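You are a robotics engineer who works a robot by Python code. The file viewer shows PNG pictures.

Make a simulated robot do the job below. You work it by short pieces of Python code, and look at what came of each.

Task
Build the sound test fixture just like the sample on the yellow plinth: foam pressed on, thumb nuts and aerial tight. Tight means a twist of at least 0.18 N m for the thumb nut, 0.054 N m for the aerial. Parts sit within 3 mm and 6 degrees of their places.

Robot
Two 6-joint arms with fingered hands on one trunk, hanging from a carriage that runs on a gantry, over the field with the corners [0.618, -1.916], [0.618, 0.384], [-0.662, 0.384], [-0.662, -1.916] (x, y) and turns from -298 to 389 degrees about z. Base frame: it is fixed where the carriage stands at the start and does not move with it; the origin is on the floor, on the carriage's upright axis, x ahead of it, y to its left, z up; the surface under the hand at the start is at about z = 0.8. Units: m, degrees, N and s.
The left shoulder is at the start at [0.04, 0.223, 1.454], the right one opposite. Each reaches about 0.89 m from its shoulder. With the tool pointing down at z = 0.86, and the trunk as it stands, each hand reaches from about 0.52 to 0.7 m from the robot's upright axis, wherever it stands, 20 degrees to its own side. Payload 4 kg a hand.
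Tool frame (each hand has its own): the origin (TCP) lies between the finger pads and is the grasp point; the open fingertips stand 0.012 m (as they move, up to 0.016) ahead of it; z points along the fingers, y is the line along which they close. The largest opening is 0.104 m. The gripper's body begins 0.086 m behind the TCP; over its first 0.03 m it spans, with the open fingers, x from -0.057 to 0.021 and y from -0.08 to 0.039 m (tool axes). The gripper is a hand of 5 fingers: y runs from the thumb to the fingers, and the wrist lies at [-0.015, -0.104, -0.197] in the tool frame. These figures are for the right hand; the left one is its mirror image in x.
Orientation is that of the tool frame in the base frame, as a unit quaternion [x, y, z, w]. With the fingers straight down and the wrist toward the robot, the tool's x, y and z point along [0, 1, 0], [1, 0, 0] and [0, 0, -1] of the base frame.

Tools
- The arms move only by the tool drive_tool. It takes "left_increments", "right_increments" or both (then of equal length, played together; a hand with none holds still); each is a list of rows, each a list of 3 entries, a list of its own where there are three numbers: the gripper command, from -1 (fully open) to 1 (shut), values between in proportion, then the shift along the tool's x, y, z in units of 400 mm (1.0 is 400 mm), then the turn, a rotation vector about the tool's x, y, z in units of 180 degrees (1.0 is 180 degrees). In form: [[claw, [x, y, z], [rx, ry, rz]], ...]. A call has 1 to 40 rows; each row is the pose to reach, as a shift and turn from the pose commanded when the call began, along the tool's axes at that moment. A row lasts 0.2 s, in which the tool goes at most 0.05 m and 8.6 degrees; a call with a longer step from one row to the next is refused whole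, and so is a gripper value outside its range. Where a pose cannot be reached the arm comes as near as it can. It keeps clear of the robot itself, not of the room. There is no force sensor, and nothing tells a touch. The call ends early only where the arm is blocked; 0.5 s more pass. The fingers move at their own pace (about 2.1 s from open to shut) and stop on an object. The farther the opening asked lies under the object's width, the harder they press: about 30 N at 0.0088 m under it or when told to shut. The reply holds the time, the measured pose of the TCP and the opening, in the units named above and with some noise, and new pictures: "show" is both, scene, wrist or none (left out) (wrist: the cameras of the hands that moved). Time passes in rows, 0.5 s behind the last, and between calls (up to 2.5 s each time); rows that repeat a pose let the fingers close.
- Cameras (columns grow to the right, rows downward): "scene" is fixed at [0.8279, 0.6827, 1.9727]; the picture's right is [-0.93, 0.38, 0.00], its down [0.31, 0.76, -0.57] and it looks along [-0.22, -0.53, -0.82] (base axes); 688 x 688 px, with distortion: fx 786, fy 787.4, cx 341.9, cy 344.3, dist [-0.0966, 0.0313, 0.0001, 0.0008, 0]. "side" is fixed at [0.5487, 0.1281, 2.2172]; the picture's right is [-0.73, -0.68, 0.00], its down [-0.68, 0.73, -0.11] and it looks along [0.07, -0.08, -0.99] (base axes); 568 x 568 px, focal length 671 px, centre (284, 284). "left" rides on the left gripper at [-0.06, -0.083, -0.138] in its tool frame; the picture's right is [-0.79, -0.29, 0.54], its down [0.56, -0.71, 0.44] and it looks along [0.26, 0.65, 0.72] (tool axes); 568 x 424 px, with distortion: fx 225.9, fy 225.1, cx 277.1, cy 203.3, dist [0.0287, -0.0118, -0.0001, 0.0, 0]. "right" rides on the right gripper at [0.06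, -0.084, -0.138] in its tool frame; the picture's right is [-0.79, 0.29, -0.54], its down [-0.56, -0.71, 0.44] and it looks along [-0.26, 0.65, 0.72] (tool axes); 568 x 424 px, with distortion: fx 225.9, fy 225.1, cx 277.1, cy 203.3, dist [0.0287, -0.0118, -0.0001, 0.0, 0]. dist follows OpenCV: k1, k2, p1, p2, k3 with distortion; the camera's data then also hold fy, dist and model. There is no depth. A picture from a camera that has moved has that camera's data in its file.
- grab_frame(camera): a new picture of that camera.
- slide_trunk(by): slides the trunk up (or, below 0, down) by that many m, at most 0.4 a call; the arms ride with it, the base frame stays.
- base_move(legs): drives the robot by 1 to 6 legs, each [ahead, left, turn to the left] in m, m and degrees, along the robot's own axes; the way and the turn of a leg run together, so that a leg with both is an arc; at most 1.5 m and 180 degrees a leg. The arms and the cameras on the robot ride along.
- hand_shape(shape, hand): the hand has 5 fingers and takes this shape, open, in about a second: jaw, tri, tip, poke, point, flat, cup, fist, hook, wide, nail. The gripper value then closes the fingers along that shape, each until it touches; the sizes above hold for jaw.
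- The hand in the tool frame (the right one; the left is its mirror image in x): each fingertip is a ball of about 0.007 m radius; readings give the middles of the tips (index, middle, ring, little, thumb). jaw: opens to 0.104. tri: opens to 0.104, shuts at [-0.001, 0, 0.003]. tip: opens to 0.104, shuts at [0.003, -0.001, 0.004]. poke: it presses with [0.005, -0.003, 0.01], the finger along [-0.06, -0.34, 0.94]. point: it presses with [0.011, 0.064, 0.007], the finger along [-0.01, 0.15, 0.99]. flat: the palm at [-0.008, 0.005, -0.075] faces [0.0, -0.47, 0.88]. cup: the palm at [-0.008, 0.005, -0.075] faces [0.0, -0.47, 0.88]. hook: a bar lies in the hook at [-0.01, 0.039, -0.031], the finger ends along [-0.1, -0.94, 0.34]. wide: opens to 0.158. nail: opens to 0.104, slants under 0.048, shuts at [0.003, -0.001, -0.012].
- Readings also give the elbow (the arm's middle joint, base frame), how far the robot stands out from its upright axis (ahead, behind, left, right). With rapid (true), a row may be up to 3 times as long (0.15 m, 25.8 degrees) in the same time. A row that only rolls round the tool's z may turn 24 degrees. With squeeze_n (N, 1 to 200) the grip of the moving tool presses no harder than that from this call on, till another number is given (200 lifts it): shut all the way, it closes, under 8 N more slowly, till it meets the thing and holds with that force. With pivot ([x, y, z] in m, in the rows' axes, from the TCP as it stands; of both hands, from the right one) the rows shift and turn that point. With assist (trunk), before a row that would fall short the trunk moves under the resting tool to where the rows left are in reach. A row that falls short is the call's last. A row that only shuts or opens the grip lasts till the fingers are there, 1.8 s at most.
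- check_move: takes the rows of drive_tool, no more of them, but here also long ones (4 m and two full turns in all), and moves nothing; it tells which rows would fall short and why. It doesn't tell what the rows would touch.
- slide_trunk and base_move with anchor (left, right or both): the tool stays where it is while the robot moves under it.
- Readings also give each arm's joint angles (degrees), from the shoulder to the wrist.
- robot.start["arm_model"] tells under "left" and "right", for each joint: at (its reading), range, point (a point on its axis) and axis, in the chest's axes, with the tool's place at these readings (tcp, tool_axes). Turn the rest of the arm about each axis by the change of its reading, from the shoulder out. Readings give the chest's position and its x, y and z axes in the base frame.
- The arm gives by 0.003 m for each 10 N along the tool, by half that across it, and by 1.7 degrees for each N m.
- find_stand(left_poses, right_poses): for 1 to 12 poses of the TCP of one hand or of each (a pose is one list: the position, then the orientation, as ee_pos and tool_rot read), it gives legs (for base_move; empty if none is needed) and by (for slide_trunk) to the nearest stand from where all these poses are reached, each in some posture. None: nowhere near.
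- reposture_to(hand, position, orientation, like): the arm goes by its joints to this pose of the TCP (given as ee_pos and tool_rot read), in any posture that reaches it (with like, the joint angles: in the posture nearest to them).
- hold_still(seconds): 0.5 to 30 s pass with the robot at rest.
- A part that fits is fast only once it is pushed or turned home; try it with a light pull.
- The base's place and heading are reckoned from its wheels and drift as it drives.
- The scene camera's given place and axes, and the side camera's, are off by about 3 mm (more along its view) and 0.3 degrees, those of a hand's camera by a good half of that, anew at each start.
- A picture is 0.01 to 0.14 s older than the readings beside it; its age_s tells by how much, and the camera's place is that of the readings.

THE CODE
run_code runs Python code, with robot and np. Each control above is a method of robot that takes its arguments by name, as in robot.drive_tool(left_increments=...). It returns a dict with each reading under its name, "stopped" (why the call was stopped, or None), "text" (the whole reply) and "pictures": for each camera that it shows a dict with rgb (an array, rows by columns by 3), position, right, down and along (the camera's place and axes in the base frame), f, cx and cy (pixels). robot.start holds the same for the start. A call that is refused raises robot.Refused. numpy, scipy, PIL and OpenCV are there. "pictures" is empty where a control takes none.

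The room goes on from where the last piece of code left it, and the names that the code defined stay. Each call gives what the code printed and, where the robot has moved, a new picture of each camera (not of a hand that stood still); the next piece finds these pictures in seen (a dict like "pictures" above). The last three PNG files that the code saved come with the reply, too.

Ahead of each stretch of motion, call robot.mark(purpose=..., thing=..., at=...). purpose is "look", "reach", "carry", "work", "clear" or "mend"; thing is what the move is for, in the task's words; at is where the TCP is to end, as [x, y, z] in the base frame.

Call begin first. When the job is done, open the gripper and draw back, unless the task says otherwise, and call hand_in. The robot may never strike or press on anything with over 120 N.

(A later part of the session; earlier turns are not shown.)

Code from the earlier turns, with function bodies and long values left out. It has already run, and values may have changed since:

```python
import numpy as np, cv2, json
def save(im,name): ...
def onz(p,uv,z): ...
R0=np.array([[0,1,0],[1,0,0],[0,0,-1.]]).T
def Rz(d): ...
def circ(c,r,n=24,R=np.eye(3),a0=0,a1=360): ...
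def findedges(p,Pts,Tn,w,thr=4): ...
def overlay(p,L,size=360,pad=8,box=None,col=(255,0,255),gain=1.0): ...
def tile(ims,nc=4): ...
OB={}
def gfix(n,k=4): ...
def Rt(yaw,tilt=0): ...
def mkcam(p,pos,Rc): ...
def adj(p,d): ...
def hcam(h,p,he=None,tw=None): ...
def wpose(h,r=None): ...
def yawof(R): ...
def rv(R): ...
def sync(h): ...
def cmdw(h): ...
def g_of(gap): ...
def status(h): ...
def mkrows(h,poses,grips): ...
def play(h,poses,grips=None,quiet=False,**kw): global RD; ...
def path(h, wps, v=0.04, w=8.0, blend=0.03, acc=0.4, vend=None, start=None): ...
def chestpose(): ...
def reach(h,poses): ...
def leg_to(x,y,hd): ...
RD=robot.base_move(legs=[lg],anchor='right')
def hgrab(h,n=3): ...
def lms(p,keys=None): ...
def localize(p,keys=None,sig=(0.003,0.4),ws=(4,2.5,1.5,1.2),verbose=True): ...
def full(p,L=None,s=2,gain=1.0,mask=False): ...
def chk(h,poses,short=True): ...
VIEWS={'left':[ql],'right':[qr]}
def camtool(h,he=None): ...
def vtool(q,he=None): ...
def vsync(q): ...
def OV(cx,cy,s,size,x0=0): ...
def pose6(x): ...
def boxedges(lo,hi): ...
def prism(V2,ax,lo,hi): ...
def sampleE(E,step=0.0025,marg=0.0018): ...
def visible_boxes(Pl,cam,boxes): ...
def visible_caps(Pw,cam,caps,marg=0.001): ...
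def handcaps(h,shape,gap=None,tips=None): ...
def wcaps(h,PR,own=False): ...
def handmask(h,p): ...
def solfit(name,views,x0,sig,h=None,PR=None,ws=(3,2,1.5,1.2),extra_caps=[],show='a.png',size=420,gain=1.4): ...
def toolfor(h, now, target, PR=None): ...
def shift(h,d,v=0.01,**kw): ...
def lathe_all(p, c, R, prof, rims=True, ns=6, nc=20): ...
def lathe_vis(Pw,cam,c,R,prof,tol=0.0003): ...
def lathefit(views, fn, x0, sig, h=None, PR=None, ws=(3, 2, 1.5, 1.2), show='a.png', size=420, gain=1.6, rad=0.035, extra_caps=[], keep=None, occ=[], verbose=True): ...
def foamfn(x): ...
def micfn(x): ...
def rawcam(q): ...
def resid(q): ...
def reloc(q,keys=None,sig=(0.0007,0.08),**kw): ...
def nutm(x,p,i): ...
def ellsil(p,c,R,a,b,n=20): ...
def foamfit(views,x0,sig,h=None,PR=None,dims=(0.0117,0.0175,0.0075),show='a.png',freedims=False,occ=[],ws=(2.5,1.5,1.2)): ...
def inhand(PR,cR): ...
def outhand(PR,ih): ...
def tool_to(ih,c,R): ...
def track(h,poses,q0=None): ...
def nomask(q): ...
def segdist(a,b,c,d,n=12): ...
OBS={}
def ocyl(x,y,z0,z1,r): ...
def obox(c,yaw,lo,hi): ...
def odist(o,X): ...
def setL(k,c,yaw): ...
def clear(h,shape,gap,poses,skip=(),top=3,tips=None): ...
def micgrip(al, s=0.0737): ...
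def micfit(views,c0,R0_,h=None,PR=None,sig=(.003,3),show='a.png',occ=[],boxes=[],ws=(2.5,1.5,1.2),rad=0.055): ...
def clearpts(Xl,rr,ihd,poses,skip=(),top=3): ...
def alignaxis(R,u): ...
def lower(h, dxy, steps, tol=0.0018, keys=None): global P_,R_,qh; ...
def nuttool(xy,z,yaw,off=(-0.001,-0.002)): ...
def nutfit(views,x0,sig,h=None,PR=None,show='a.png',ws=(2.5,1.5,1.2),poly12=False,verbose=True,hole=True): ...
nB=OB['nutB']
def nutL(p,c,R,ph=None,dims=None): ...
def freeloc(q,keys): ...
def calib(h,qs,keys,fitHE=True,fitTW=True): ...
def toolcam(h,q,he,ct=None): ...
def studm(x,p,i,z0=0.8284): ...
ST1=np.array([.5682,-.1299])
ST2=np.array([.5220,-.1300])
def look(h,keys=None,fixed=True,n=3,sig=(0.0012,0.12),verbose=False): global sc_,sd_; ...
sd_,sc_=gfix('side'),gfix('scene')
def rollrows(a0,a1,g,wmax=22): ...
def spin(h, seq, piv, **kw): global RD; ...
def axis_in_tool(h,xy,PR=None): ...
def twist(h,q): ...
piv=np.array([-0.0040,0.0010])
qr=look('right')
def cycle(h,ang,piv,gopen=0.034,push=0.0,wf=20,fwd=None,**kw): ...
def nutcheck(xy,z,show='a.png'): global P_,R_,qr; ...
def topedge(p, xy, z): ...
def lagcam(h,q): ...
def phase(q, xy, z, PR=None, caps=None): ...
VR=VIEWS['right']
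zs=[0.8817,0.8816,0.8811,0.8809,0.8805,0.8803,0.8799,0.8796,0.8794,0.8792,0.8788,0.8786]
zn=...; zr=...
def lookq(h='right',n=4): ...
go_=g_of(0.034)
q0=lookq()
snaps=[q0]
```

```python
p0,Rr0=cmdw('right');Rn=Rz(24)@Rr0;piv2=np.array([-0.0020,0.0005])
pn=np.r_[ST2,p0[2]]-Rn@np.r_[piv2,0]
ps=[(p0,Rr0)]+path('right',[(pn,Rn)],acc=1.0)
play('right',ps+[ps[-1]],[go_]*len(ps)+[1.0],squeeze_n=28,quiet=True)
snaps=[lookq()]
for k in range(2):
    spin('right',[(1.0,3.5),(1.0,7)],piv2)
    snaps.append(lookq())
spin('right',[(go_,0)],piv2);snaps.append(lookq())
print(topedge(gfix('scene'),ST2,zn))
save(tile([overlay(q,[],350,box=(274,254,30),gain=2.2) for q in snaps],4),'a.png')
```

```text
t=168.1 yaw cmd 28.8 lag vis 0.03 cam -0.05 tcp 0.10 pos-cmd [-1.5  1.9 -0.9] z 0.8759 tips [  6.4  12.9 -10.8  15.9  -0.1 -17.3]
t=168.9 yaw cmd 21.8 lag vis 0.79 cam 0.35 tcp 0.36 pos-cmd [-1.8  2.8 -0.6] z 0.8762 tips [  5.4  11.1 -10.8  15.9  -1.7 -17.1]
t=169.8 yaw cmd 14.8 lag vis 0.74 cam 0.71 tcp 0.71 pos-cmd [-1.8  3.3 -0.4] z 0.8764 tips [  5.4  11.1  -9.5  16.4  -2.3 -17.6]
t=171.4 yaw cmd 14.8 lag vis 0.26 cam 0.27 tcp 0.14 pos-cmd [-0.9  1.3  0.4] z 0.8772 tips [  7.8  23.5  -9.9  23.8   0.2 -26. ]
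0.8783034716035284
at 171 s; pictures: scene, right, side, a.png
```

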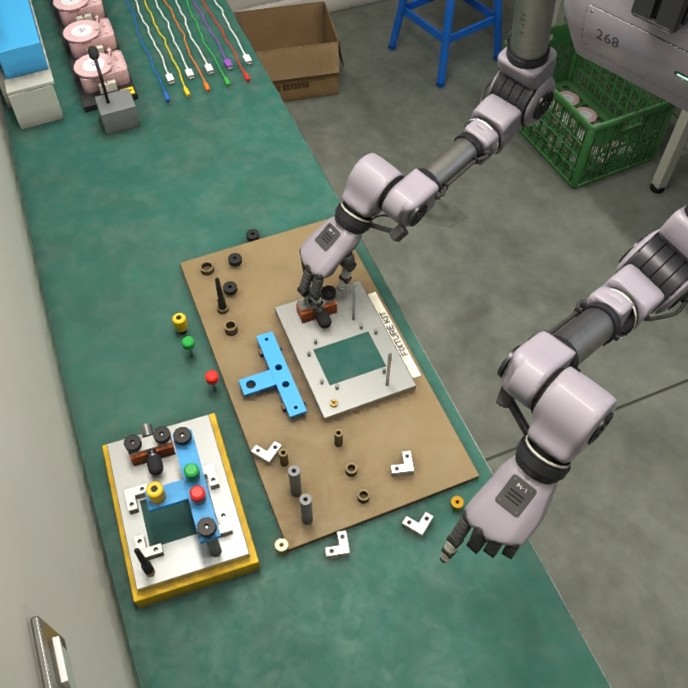

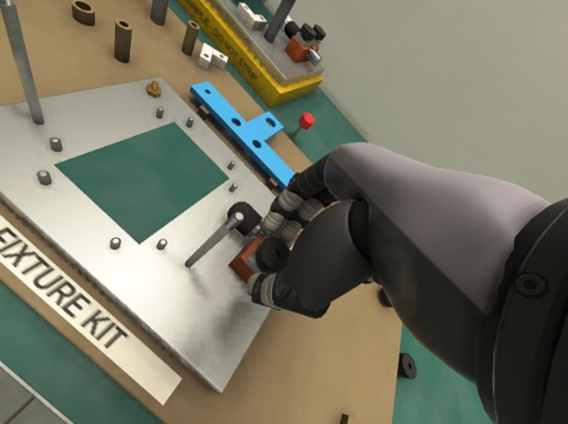

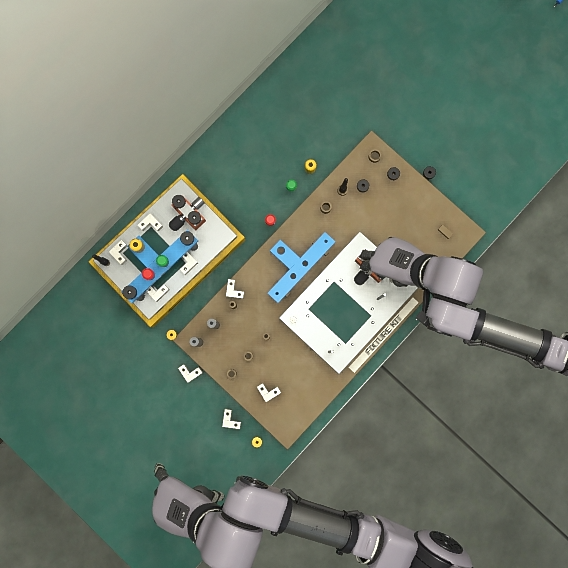

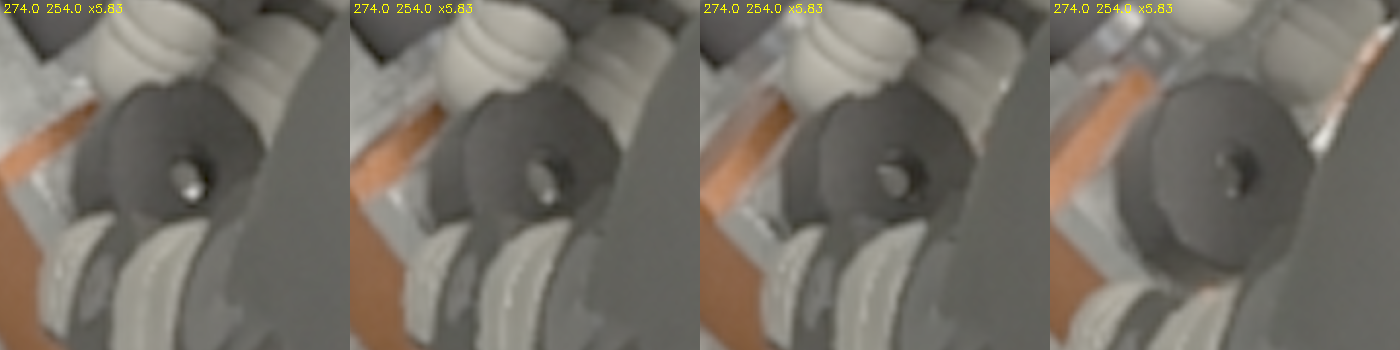

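```python
qr=snaps[-1];vsync(qr)
OBS['nut2']=ocyl(*ST2,.8635,.878,.0135);OBS['barS']=obox([.5452,-.1299,.8635],0,[-.034,-.011,-.008],[.034,.011,0])
nD=OB['nutD'];p0,Rr0=cmdw('right')
pg,Rg=nuttool(nD[:2],0.8132,-8,(-0.003,-0.0005))
ps=path('right',[(p0+[0,0,0.035],Rr0),(pg+[-0.005,0.02,0.08],Rg),(pg+[0,0,0.026],Rg)],blend=0.02)
print(len(ps),reach('right',ps),clear('right','tri',0.036,ps,skip=('nut2','stud2')),clear('right','tri',0.036,[(pg,Rg)],skip=('nutD',)))
tx=chk('right',ps+[(pg,Rg)]);print(tx)
for s in(1,-1):
    print(chk('right',[nuttool(ST1,0.92,0)]+[nuttool(ST1,0.879,s*y,(-0.004,0)) for y in range(0,180,10)]).split('\n')[0][:200])
if tx.startswith('every'):
    robot.mark(purpose='reach',thing='thumb nut',at=list(pg))
    play('right',ps,g_of(0.038))
    qr=look('right',verbose=True);P_,R_=vtool(qr)
    xn=nutfit([nomask(qr),sc_,sd_,VR[3]],[nD[0],nD[1],0.8145,0,0,0],[.002,.002,.001,1e-3,1e-3,1e-3],'right',(P_,R_))
    print(P_,RD['right_fingertips'])
```

```text
vision tool [ 0.5201 -0.1269  0.8772] yaw 15.07 z [ 0.0015  0.0026 -1.    ] | vis-cmd mm [-0.9   1.33  0.41] deg [0.06 0.32 0.26]
10 (np.float64(26.0), np.float64(7.5), array([-18.,  32.,   0.,  80.,   6., -33.,  46.])) [('nutD', 16.6, 'mid0'), ('stud1', 17.4, 'mid0'), ('barS', 17.6, 'mid0')] [('table', 1.7, 'idx0'), ('board', 2.3, 'th0'), ('nutB', 33.6, 'idx1')]
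every row is in reach
right fingertips at the last pose, as now bent (base frame): [[0.616, -0.364, 0.809], [0.614, -0.381, 0.809], [0.58, -0.393, 0.869], [0.576, -0.408, 0.875], [0.566, -0.364, 0.81]]
every row is in reach
right hand would fall short: row 18 (row 18: joint 5, 6 at its end (1 is at the shoulder); short by 0.001 m and 10.0 degrees; another posture of the arm reaches the last pose; with assist the robot lo
right t=173.9 pos [ 0.5922 -0.3687  0.8393] yaw -8.03 z-axis [ 0.  0. -1.] | meas-cmd mm [ 0.3  -1.12  0.13] deg [ 0.    0.   -0.03] gap 0.0377 stopped None
loc dpos mm [ 0.06 -0.7  -1.51] deg [-0.033 -0.084 -0.048] n 118 med 0.09
fit [ 0.5908 -0.37    0.8145  0.      0.      0.    ] sd [0.0001 0.0001 0.0001 0.001  0.001  0.001 ] ['47/49 0.23', '61/62 0.26', '59/62 0.27', '55/62 0.12']
[ 0.5917 -0.3677  0.8382] [[0.0084, 0.0259, 0.0038], [-0.0099, 0.0262, 0.0036], [-0.0262, -0.0079, -0.0556], [-0.0427, -0.0084, -0.0628], [-0.0011, -0.0248, 0.0036]]
at 174 s; pictures: scene, right, side, a.png
```

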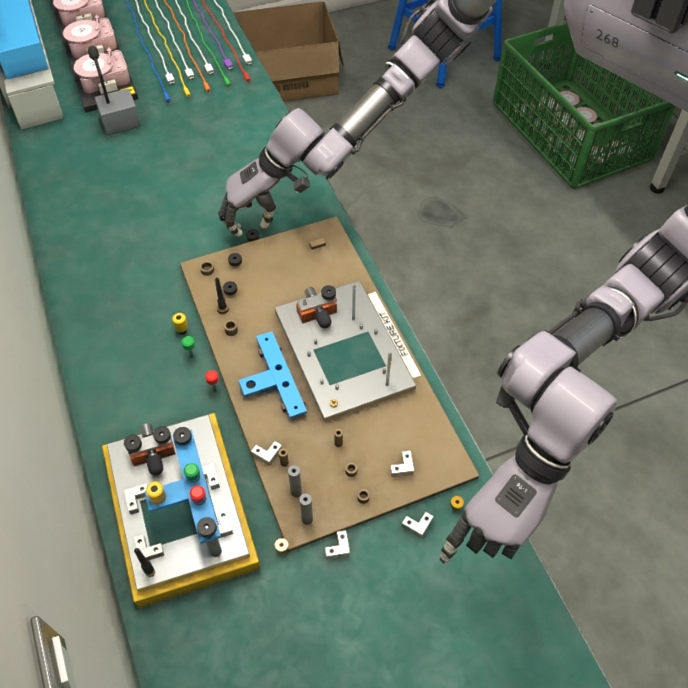

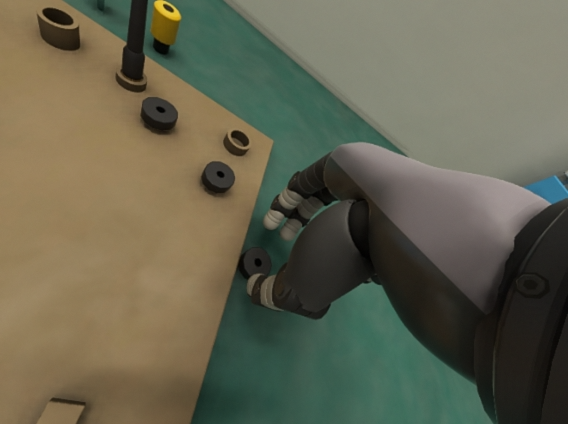

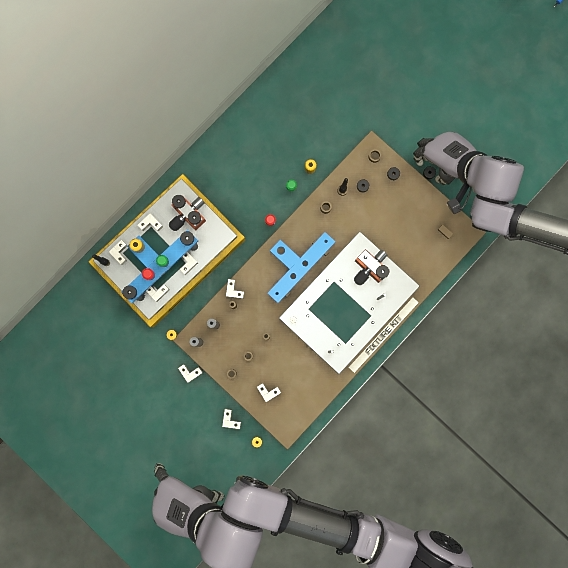

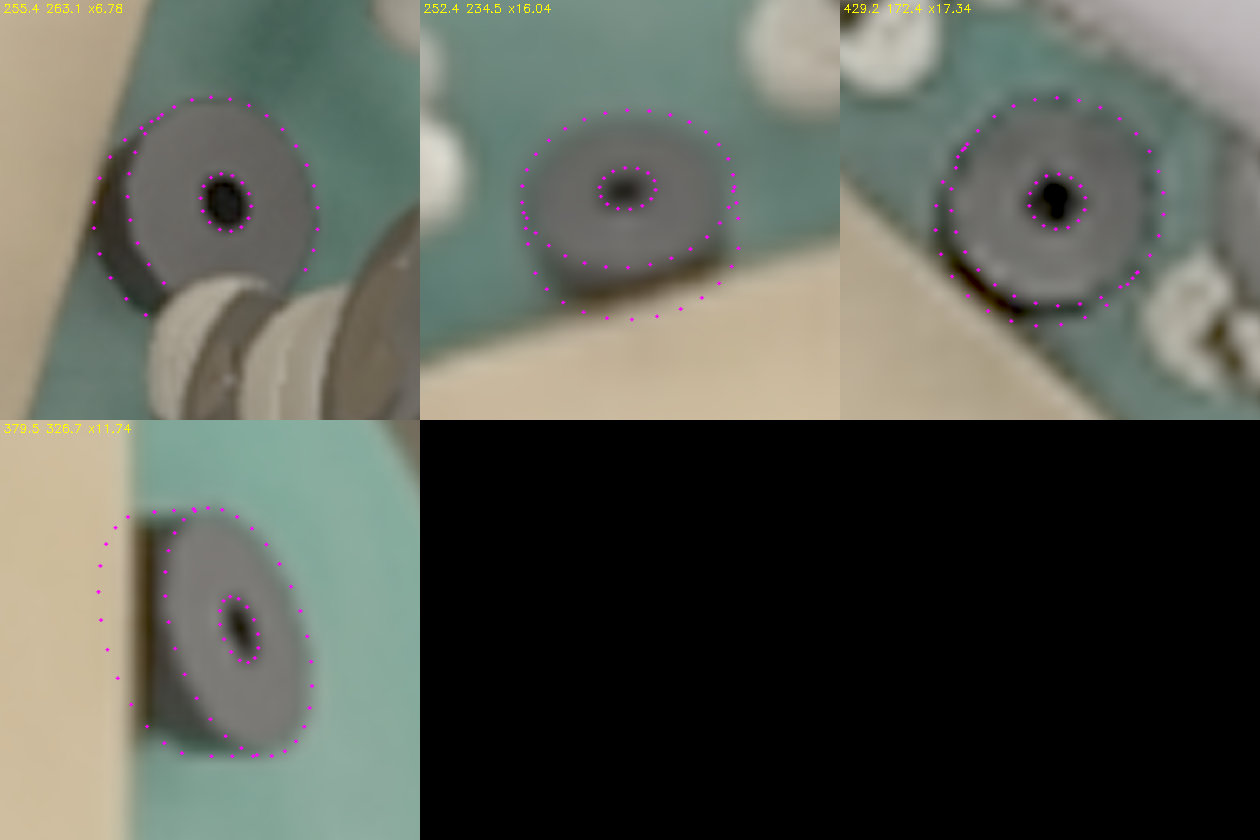

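```python
vsync(qr);del OBS['nutD']
pg,Rg=nuttool(xn[:2],0.8134,-8,(-0.003,0.0))
play('right',path('right',[(pg,Rg)],v=0.015),quiet=True)
play('right',[cmdw('right')],1.0,squeeze_n=12,quiet=True)
print(RD['right_fingertips'])
qr=look('right',fixed=False);P_,R_=vtool(qr)
x=nutfit([nomask(qr)],xn,[.002,.002,.0001,1e-3,.01,.01],'right',(P_,R_),show='b.png')
IH=(inhand((P_,R_),pose6(x))[0],R0.T);print(IH[0])
vsync(qr)
tg=tool_to(IH,np.r_[ST1,0.8925],Rz(125))
robot.mark(purpose='carry',thing='thumb nut',at=list(tg[0]-[0,0,0.011]))
p0,Rr0=cmdw('right')
ps=path('right',[(p0+[0,0,0.025],Rr0),((0.582,-0.25,0.90),Rt(60)),(tg[0]+[0,-0.02,0.022],Rt(120)),(tg[0]+[0,0,0.016],tg[1]),tg],blend=0.012,w=8.3)
print(len(ps),reach('right',ps),clear('right','tri',0.02,ps))
tx=chk('right',ps);print(tx)
if tx.startswith('every'):
    play('right',ps);print(RD['right_fingertips'])
    qr=look('right',verbose=True);P_,R_=vtool(qr);c,R=outhand((P_,R_),IH);print(c,R[:,2])
    x=nutfit([nomask(qr),sc_],np.r_[c,0,0,0],[.002,.002,.0003,1e-3,1,1],'right',(P_,R_))
    save(full(qr,lms(qr),mask=True),'c.png')
```

```text
vision tool [ 0.5917 -0.3677  0.8382] yaw -8.14 z [ 0.002  -0.0006 -1.    ] | vis-cmd mm [-0.18 -0.13 -0.96] deg [-0.03 -0.11 -0.14]
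[[0.0071, 0.0204, 0.0041], [-0.0108, 0.0176, 0.0043], [-0.0262, -0.0079, -0.0556], [-0.0427, -0.0084, -0.0628], [-0.0004, -0.0207, 0.0023]]
fit [ 0.5903 -0.37    0.8145  0.      0.     -0.    ] sd [0.0001 0.0001 0.0001 0.001  0.01   0.01  ] ['37/43 0.22']
[-0.0042 -0.0002 -0.0012]
vision tool [ 0.5911 -0.3659  0.8133] yaw -8.13 z [ 0.0032 -0.0013 -1.    ] | vis-cmd mm [-0.15  1.16 -0.07] deg [-0.08 -0.18 -0.13]
19 (np.float64(13.5), np.float64(11.7), array([  14.,   20.,    0.,   77.,   55., -101., -102.])) [('board', 7.9, 'idx0'), ('stud1', 11.4, 'mid0'), ('nut2', 11.9, 'idx0')]
every row is in reach
right fingertips at the last pose, as now bent (base frame): [[0.548, -0.122, 0.889], [0.563, -0.114, 0.889], [0.591, -0.125, 0.949], [0.604, -0.117, 0.955], [0.576, -0.15, 0.89]]
right t=180.3 pos [ 0.5652 -0.1334  0.8929] yaw 125.17 z-axis [-0.0063  0.0001 -1.    ] | meas-cmd mm [ 0.51 -1.32  1.6 ] deg [0.01 0.36 0.17] gap 0.018 stopped None
[[0.0075, 0.0121, 0.0036], [-0.0099, 0.0156, 0.0034], [-0.0268, -0.0038, -0.0665], [-0.0432, -0.0066, -0.0708], [0.0003, -0.0188, 0.0034]]
loc dpos mm [0.06 0.96 0.3 ] deg [-0.103 -0.246 -0.11 ] n 218 med 0.14
[ 0.5689 -0.1307  0.8934] [0.0025 0.004  1.    ]
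fit [ 0.5704 -0.1306  0.8934  0.     -0.2901 -0.2265] sd [0.0002 0.0003 0.0003 0.001  0.9788 0.9606] ['22/33 0.32', '1/2 0.02']
at 180 s; pictures: scene, right, side, b.png, a.png, c.png
```

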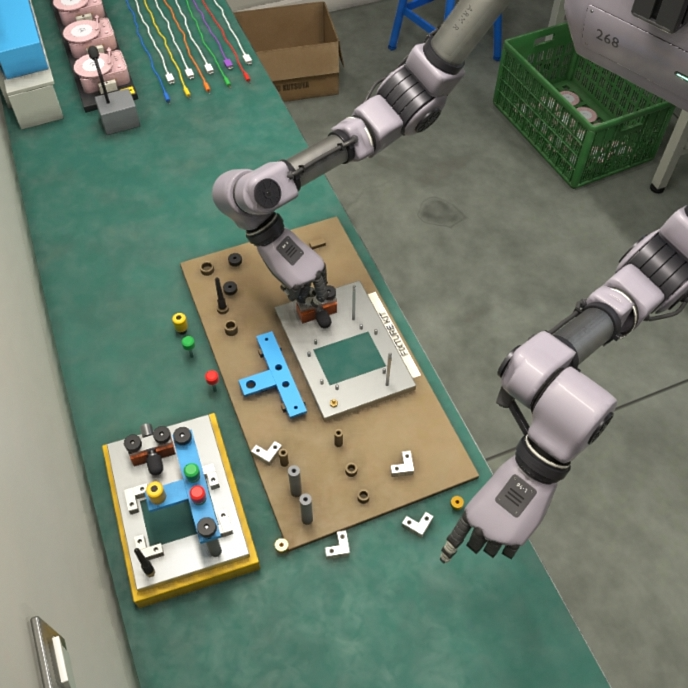

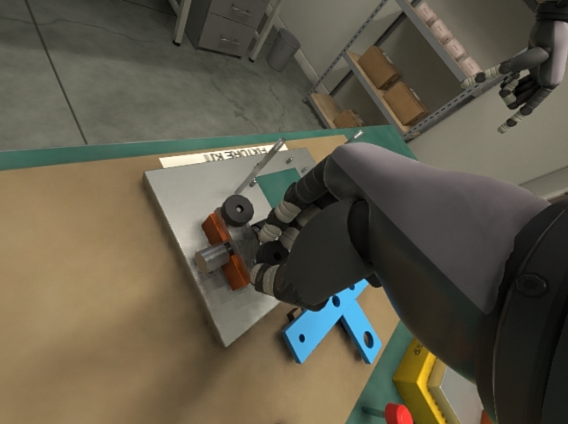

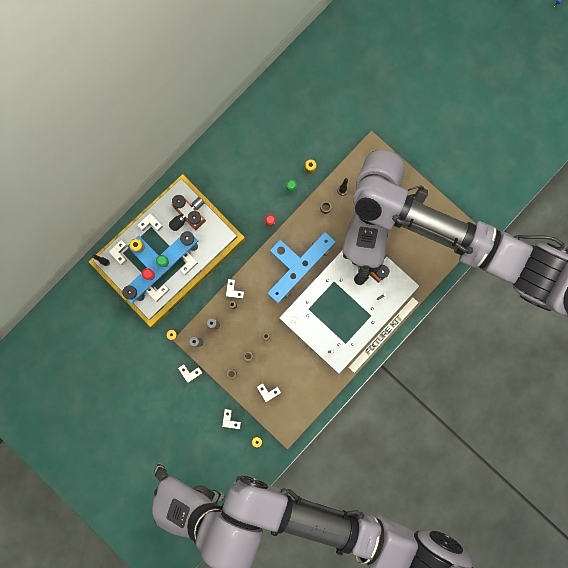

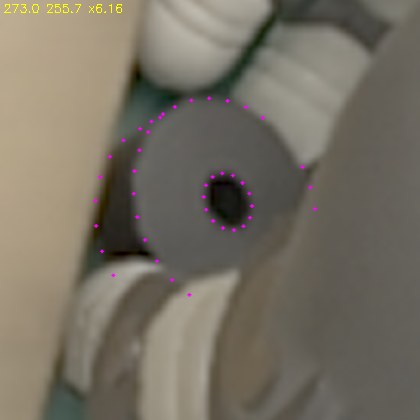

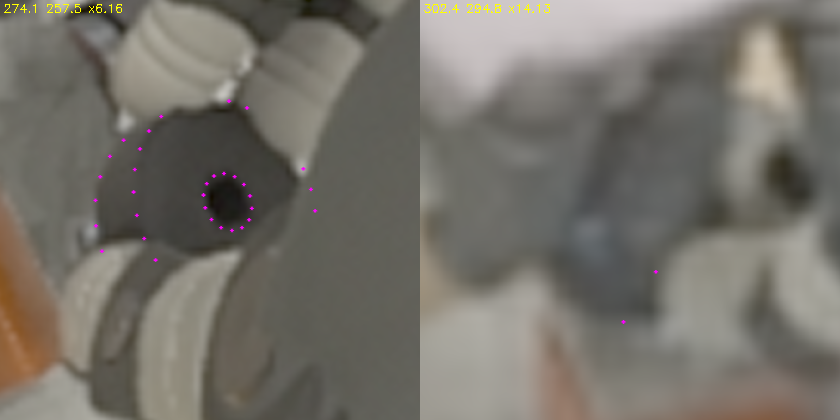

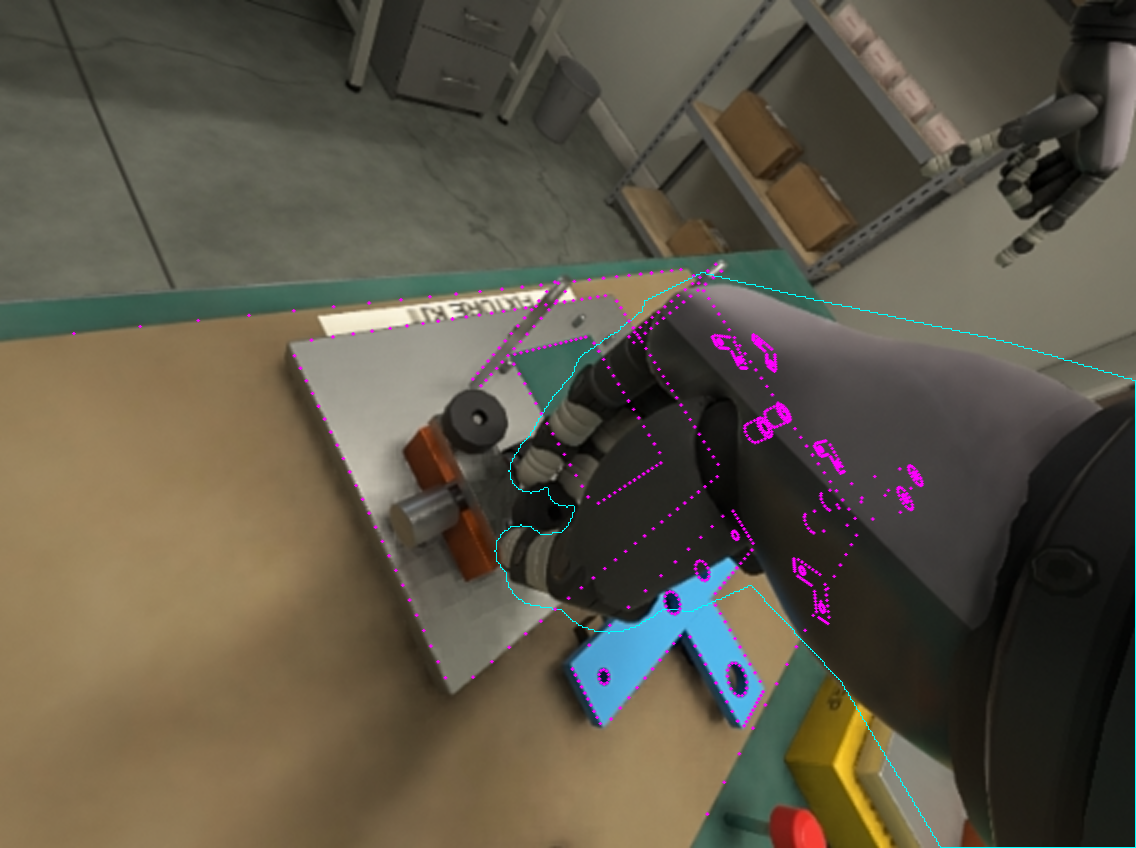

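```python
x2=nutfit([nomask(qr)],np.r_[ST2,0.8778,0,0,0],[.002,.002,.00001,1e-3,.01,.01],'right',(P_,R_),show='b.png')
bias=x2[:2]-ST2;print('bias',bias)
cn=np.array([0.5699,-0.1306,0.893]);IH=(inhand((P_,R_),(cn,np.eye(3)))[0],R0.T);print(IH[0])
d=ST1+bias*0.7-cn[:2];print(d)
vsync(qr)
p0,Rr0=cmdw('right')
play('right',path('right',[(p0+np.r_[d,-0.003],Rr0)],v=0.003))
qr=look('right',fixed=False);P_,R_=vtool(qr);c,R=outhand((P_,R_),IH);print(c,R[:,2])
x2=nutfit([nomask(qr)],np.r_[ST2,0.8778,0,0,0],[.002,.002,.00001,1e-3,.01,.01],'right',(P_,R_),show='b.png')
```

```text
fit [ 0.5213 -0.1295  0.8778  0.     -0.0001 -0.    ] sd [0.0001 0.0001 0.     0.001  0.01   0.01  ] ['60/62 0.16']
bias [-0.0007  0.0005]
[-0.005  -0.0007 -0.0008]
[-0.0022  0.0011]
vision tool [ 0.5653 -0.1329  0.8923] yaw 125.14 z [-0.0025 -0.004  -1.    ] | vis-cmd mm [ 0.67 -0.8   0.93] deg [-0.23  0.14  0.14]
right t=181.2 pos [ 0.5628 -0.1321  0.8895] yaw 125.17 z-axis [-0.0076 -0.0024 -1.    ] | meas-cmd mm [-0.33 -0.3   0.27] deg [0.09 0.29 0.03] gap 0.0179 stopped None
[ 0.5677 -0.1296  0.8903] [0.0029 0.0037 1.    ]
fit [ 0.5213 -0.1294  0.8778  0.     -0.0001 -0.    ] sd [0.0001 0.0001 0.     0.001  0.01   0.01  ] ['61/62 0.16']
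at 181 s; pictures: scene, right, side, b.png
```

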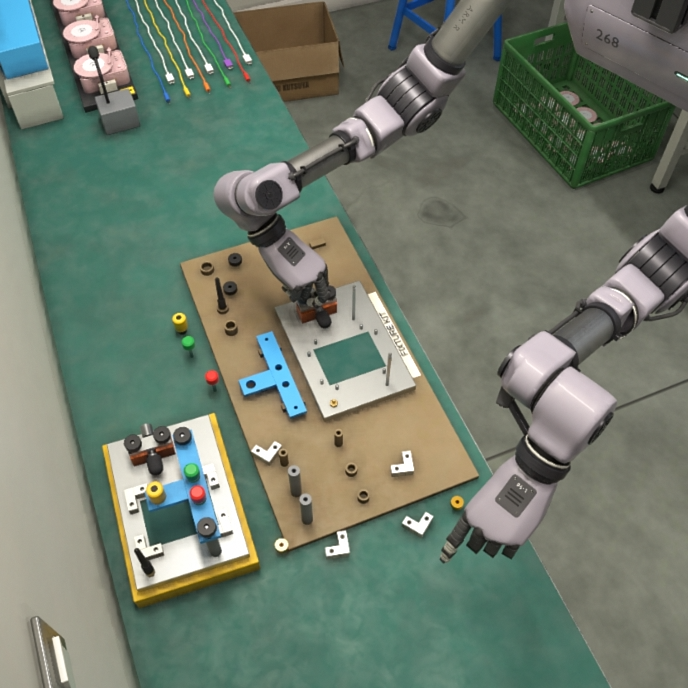

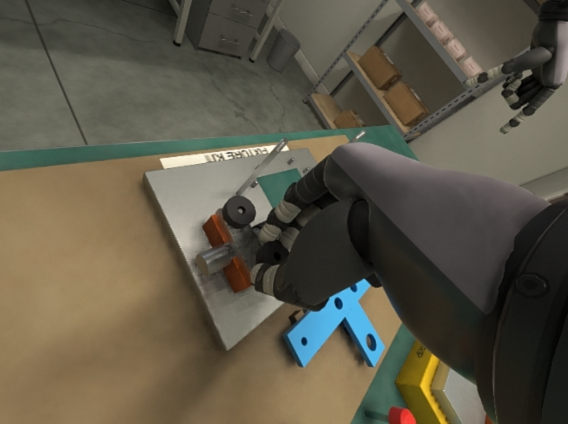

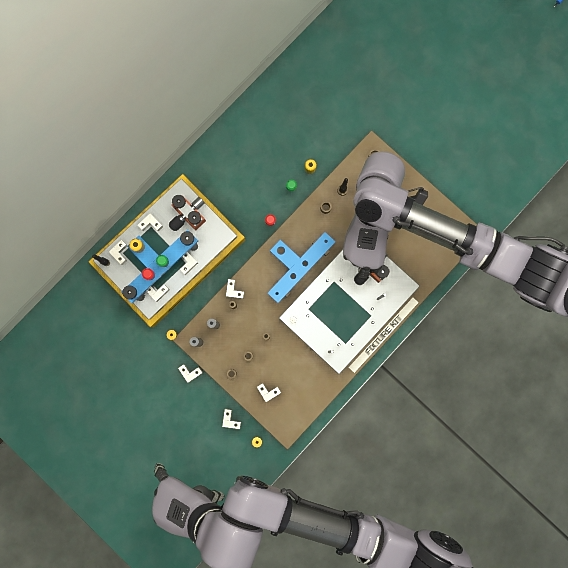

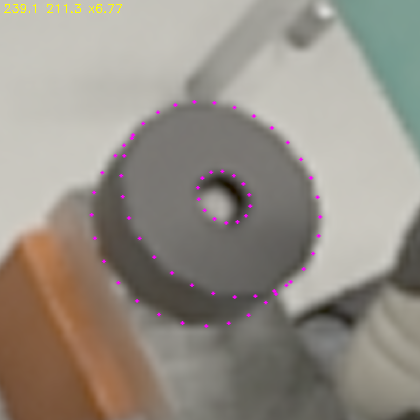

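```python
ok=lower('right',(0.0,0.0),[(0.005,0.002),(0.0052,0.002)],tol=0.0015)
qr=qh;c,R=outhand((P_,R_),IH);print(ok,c,RD['right_fingertips']);twist('right',qr)
print(axis_in_tool('right',ST1),axis_in_tool('right',ST1,(P_,R_)),cmdw('right')[1][:,2])
save(tile([overlay(q,[],450,box=(274,254,30),gain=2.2) for q in VIEWS['right'][-3:]],3),'a.png')
pv=np.array([-0.0042,-0.0005])
rows=[[1.0,[0.,0.,0.],[0.,0.,float(((a+180)%360-180)/180)]] for g,a in rollrows(0,240,1.0,22)]
print(robot.check_move(right_increments=rows,pivot=[pv[0],pv[1],0.])['text'])
```

```text
down 5.0 lag -0.0 mm xy [-0.1 -0.1]
down 10.2 lag 2.1 mm xy [-0.1 -0.7]
False [ 0.5675 -0.1303  0.8822] [[0.0061, 0.0105, 0.0033], [-0.0099, 0.0156, 0.0034], [-0.0268, -0.0038, -0.0665], [-0.0432, -0.0066, -0.0708], [0.0001, -0.0183, 0.003]]
t=183.9 yaw cmd 125.1 lag vis 0.11 cam 0.07 tcp 0.03 pos-cmd [-0.1 -0.8  2.4] z 0.8815 tips [  6.1  10.5  -9.9  15.6   0.1 -18.3]
[-0.0053 -0.0014] [-0.0058 -0.0008] [-0.0025 -0.004  -1.    ]
right hand would fall short: row 9, 10, 11, 12 (row 9: joint 5 at its end (1 is at the shoulder); short by 0.007 m and 126.0 degrees; another posture of the arm reaches the last pose; with assist the robot looks for a place from which the rows are in reach)
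right fingertips at the last pose, as now bent (base frame): [[0.57, -0.145, 0.876], [0.554, -0.143, 0.877], [0.547, -0.117, 0.946], [0.534, -0.108, 0.951], [0.577, -0.116, 0.877]]
at 184 s; pictures: scene, right, side, a.png
```

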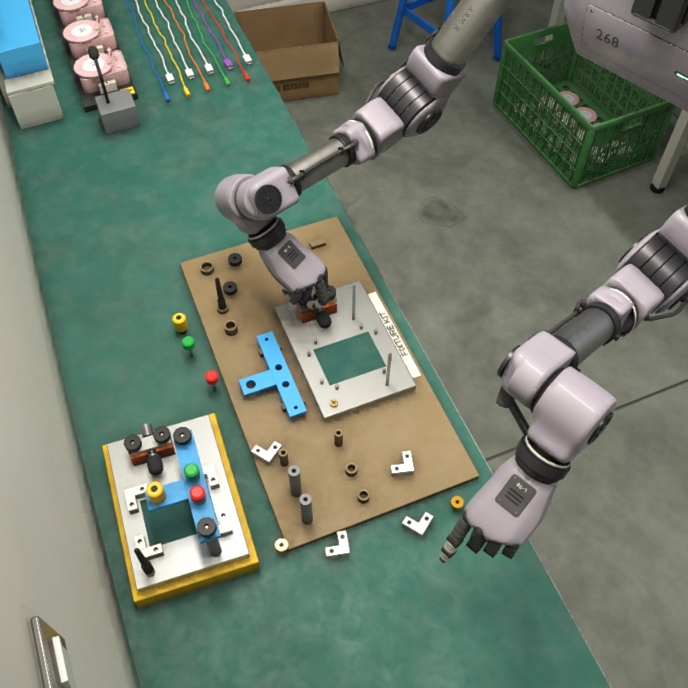

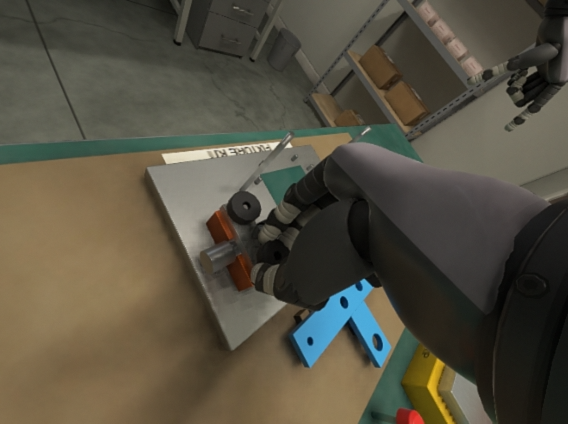

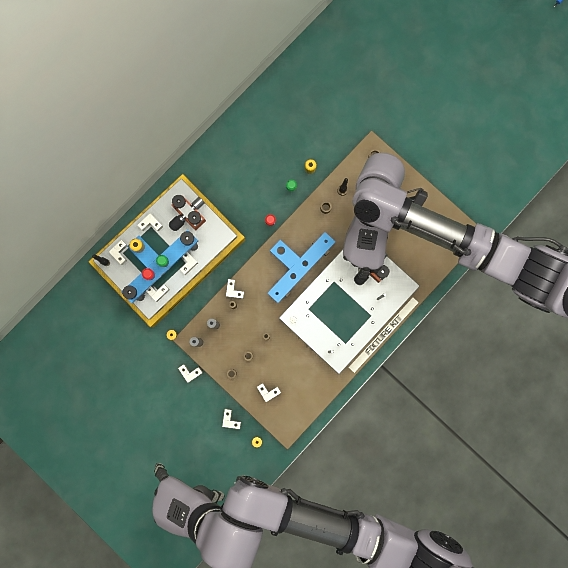

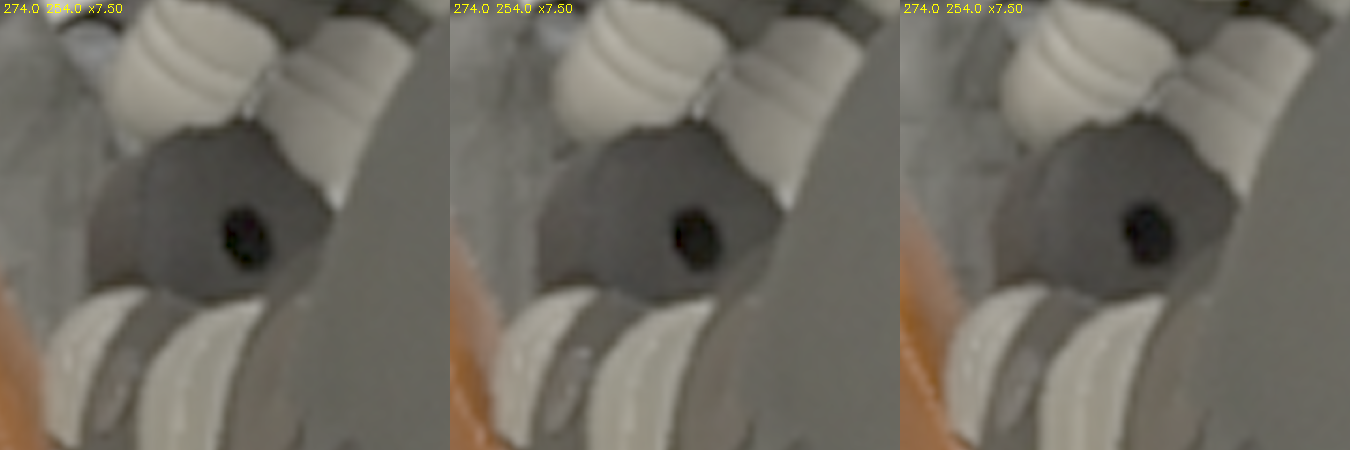

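```python
rows=[[1.0,[0.,0.,0.],[0.,0.,float(a/180)]] for g,a in rollrows(0,240,1.0,22)]
try: print(robot.check_move(right_increments=rows,pivot=[pv[0],pv[1],0.])['text'])
except Exception as e: print('refused',e)
ps=[nuttool(ST1,0.879,y,(-0.0045,-0.001)) for y in range(125,-130,-20)]
Q,m=track('right',ps);print(np.c_[Q.round(0),m.round(0)])
print(clear('right','tri',0.034,ps,skip=('stud1','barS','sad','micS')))
```

```text
every row is in reach
right fingertips at the last pose, as now bent (base frame): [[0.57, -0.145, 0.876], [0.554, -0.143, 0.877], [0.547, -0.117, 0.946], [0.534, -0.108, 0.951], [0.577, -0.116, 0.877]]
[[  14.   19.    0.   74.   54.  -99. -104.   16.]
 [   7.   22.    0.   83.   58.  -87.  -85.   28.]
 [  -0.   23.    0.   90.   56.  -73.  -66.   33.]
 [  -6.   20.    0.   96.   46.  -62.  -46.   36.]
 [  -9.   15.    0.   99.   29.  -55.  -23.   37.]
 [ -11.    9.    0.   99.    9.  -51.   -0.   32.]
 [ -10.    3.    0.   96.  -12.  -52.   24.   26.]
 [  -7.   -2.    0.   92.  -29.  -57.   48.   21.]
 [  -3.   -5.    0.   86.  -40.  -66.   69.   18.]
 [   2.   -7.    0.   80.  -44.  -77.   87.   16.]
 [   8.   -7.    0.   72.  -43.  -89.  104.   16.]
 [  14.   -6.    0.   65.  -37.  -99.  121.   16.]
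 [  20.   -4.    0.   58.  -27. -107.  139.    8.]]
[('nut2', -0.6, 'th0'), ('stud2', 10.4, 'th0'), ('studLR', 33.4, 'th2')]
at 184 s; pictures: scene, side
```

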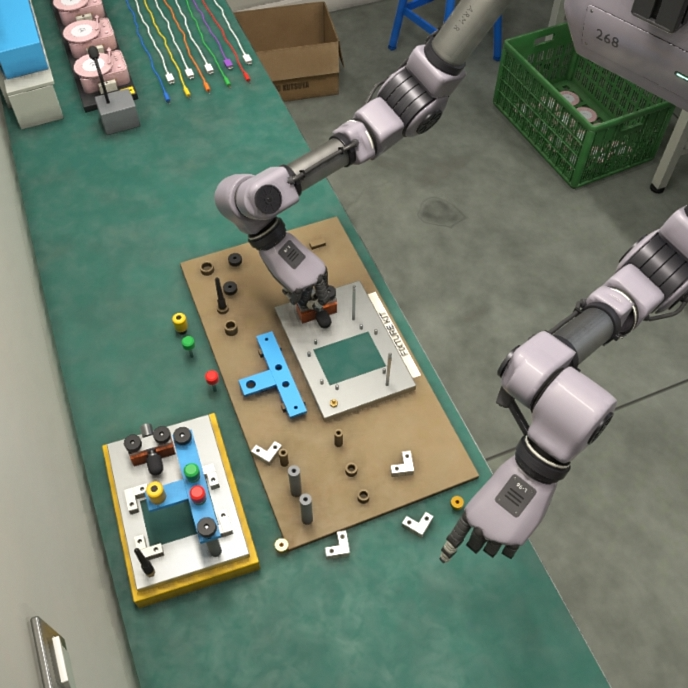

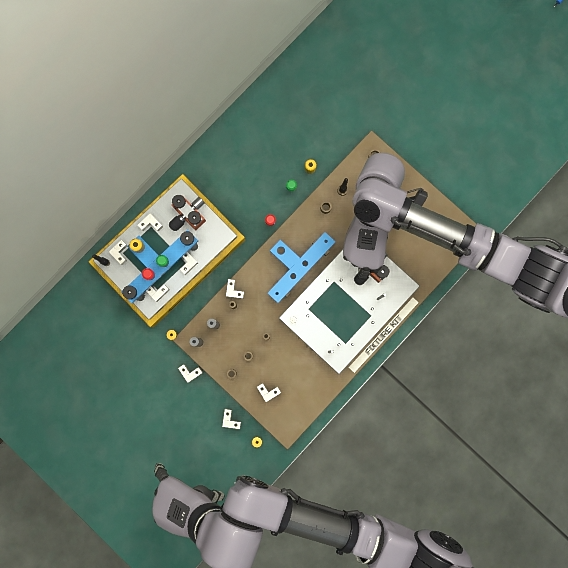

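```python
robot.mark(purpose='work',thing='thumb nut',at=list(cmdw('right')[0]))
spin('right',rollrows(0,235,1.0,21),(-0.0052,-0.0006))
zn=nutcheck(ST1,0.881,'a.png');print(topedge(sc_,ST1,zn),axis_in_tool('right',ST1))
save(full(qr,lms(qr),mask=True),'b.png')
```

```text
t=187.0 yaw cmd -109.9 lag vis 0.03 cam 0.02 tcp -0.06 pos-cmd [ 1.3 -0.7  1.7] z 0.8808 tips [  6.1  10.5  -9.9  15.6   0.1 -18.3]
   nut [ 0.5684 -0.1302  0.8815] axis in tool [-0.006  -0.0005]
0.8786644600725456 [-0.0045 -0.0002]
at 187 s; pictures: scene, right, side, a.png, b.png
```

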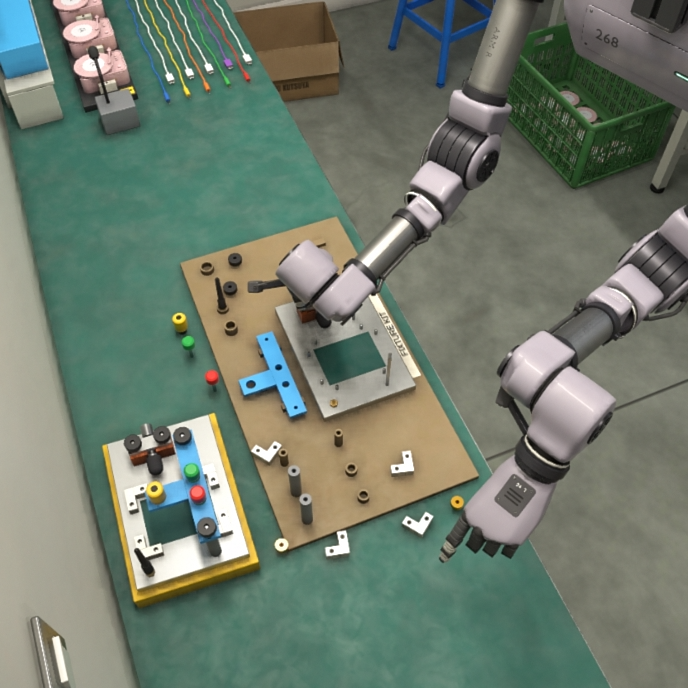

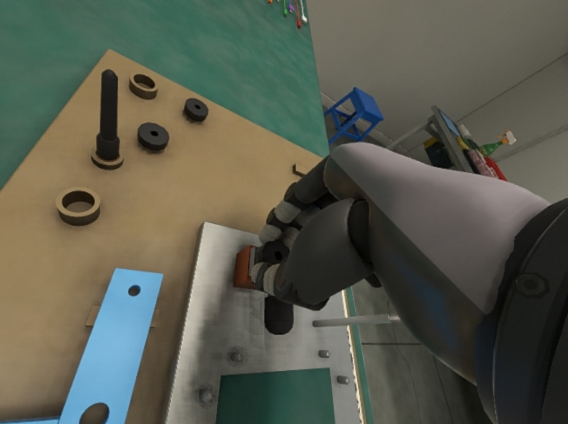

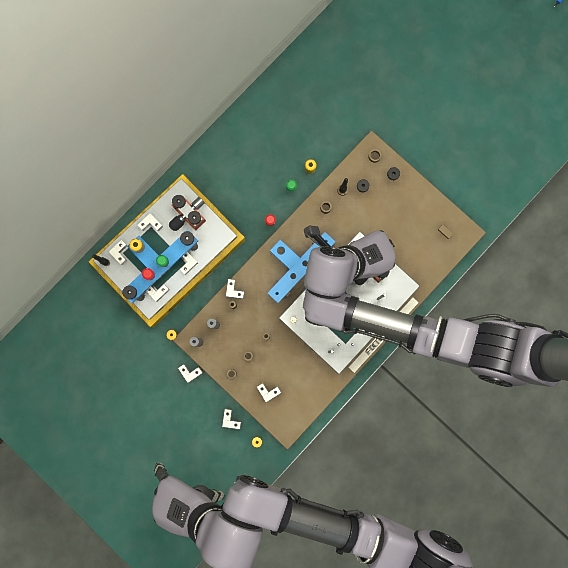

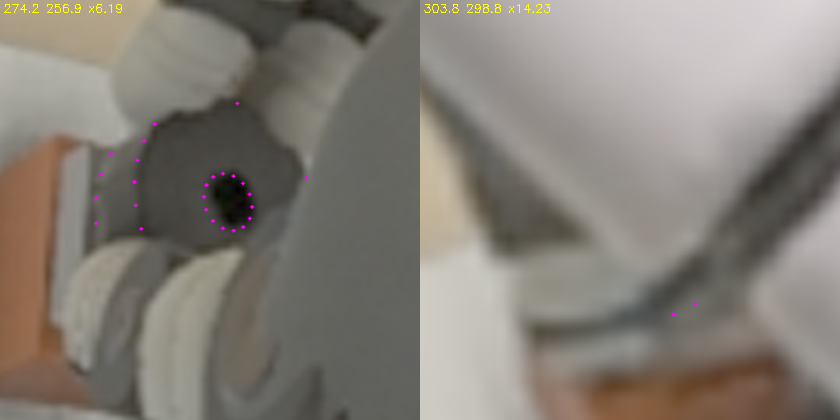

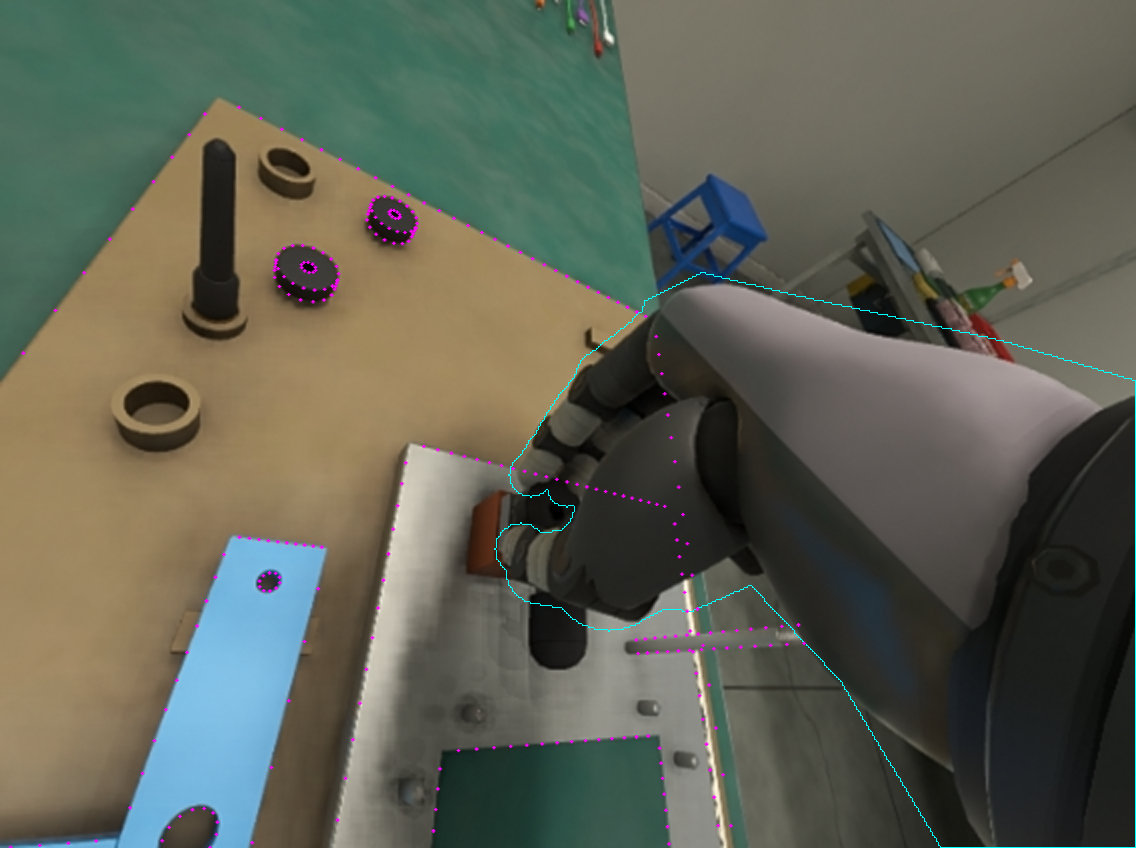

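```python
pv=np.array([-0.0046,-0.0004]);snaps=[]
for k in range(5):
    cycle('right',235,pv,gopen=0.0278,wf=21)
    qr=look('right',fixed=False);P_,R_=vtool(qr);twist('right',qr)
    x=nutfit([nomask(qr)],np.r_[ST1+[0.0002,-0.0003],zn-0.0005,0,0,0],[.0001,.0001,.002,1e-3,.1,.1],'right',(P_,R_),show=None,verbose=False);zn=x[2]
    ax=axis_in_tool('right',ST1,(P_,R_));print('   nut z %.4f'%zn,ax);snaps.append(overlay(qr,[],280,box=(274,254,30),gain=2.2))
    if ax[0]<-0.0085: break
    if k==1: shift('right',[0,0,-0.0008],quiet=True)
save(tile(snaps,5),'a.png')
```

```text
t=194.3 yaw cmd -109.9 lag vis 0.27 cam 0.28 tcp 0.28 pos-cmd [ 0.7 -0.4 -0.1] z 0.8789 tips [  7.2  12.5  -9.9  15.6  -0.6 -18.1]
   nut z 0.8800 [-0.0054 -0.0004]
t=201.8 yaw cmd -109.9 lag vis 0.04 cam 0.12 tcp -0.06 pos-cmd [ 1.1  0.1 -0. ] z 0.8790 tips [  7.1  12.9 -10.7  16.9  -0.9 -17. ]
   nut z 0.8796 [-0.0056  0.0002]
t=209.5 yaw cmd -109.9 lag vis 0.18 cam -0.11 tcp 0.05 pos-cmd [ 0.6 -1.1 -0.2] z 0.8780 tips [  6.6  11.6 -10.4  15.3  -0.2 -17.6]
   nut z 0.8798 [-0.0054 -0.001 ]
t=216.8 yaw cmd -109.9 lag vis 0.36 cam -0.07 tcp -0.06 pos-cmd [ 0.9 -0.5 -0.3] z 0.8780 tips [  7.4  11.7  -9.9  16.8  -0.2 -17.6]
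   nut z 0.8793 [-0.0056 -0.0004]
t=224.1 yaw cmd -109.9 lag vis 0.09 cam -0.01 tcp -0.06 pos-cmd [ 0.8 -0.1 -0.1] z 0.8781 tips [  7.   13.  -10.4  16.9  -0.2 -17.6]
   nut z 0.8789 [-0.0054 -0.0001]
at 224 s; pictures: scene, side, a.png
```

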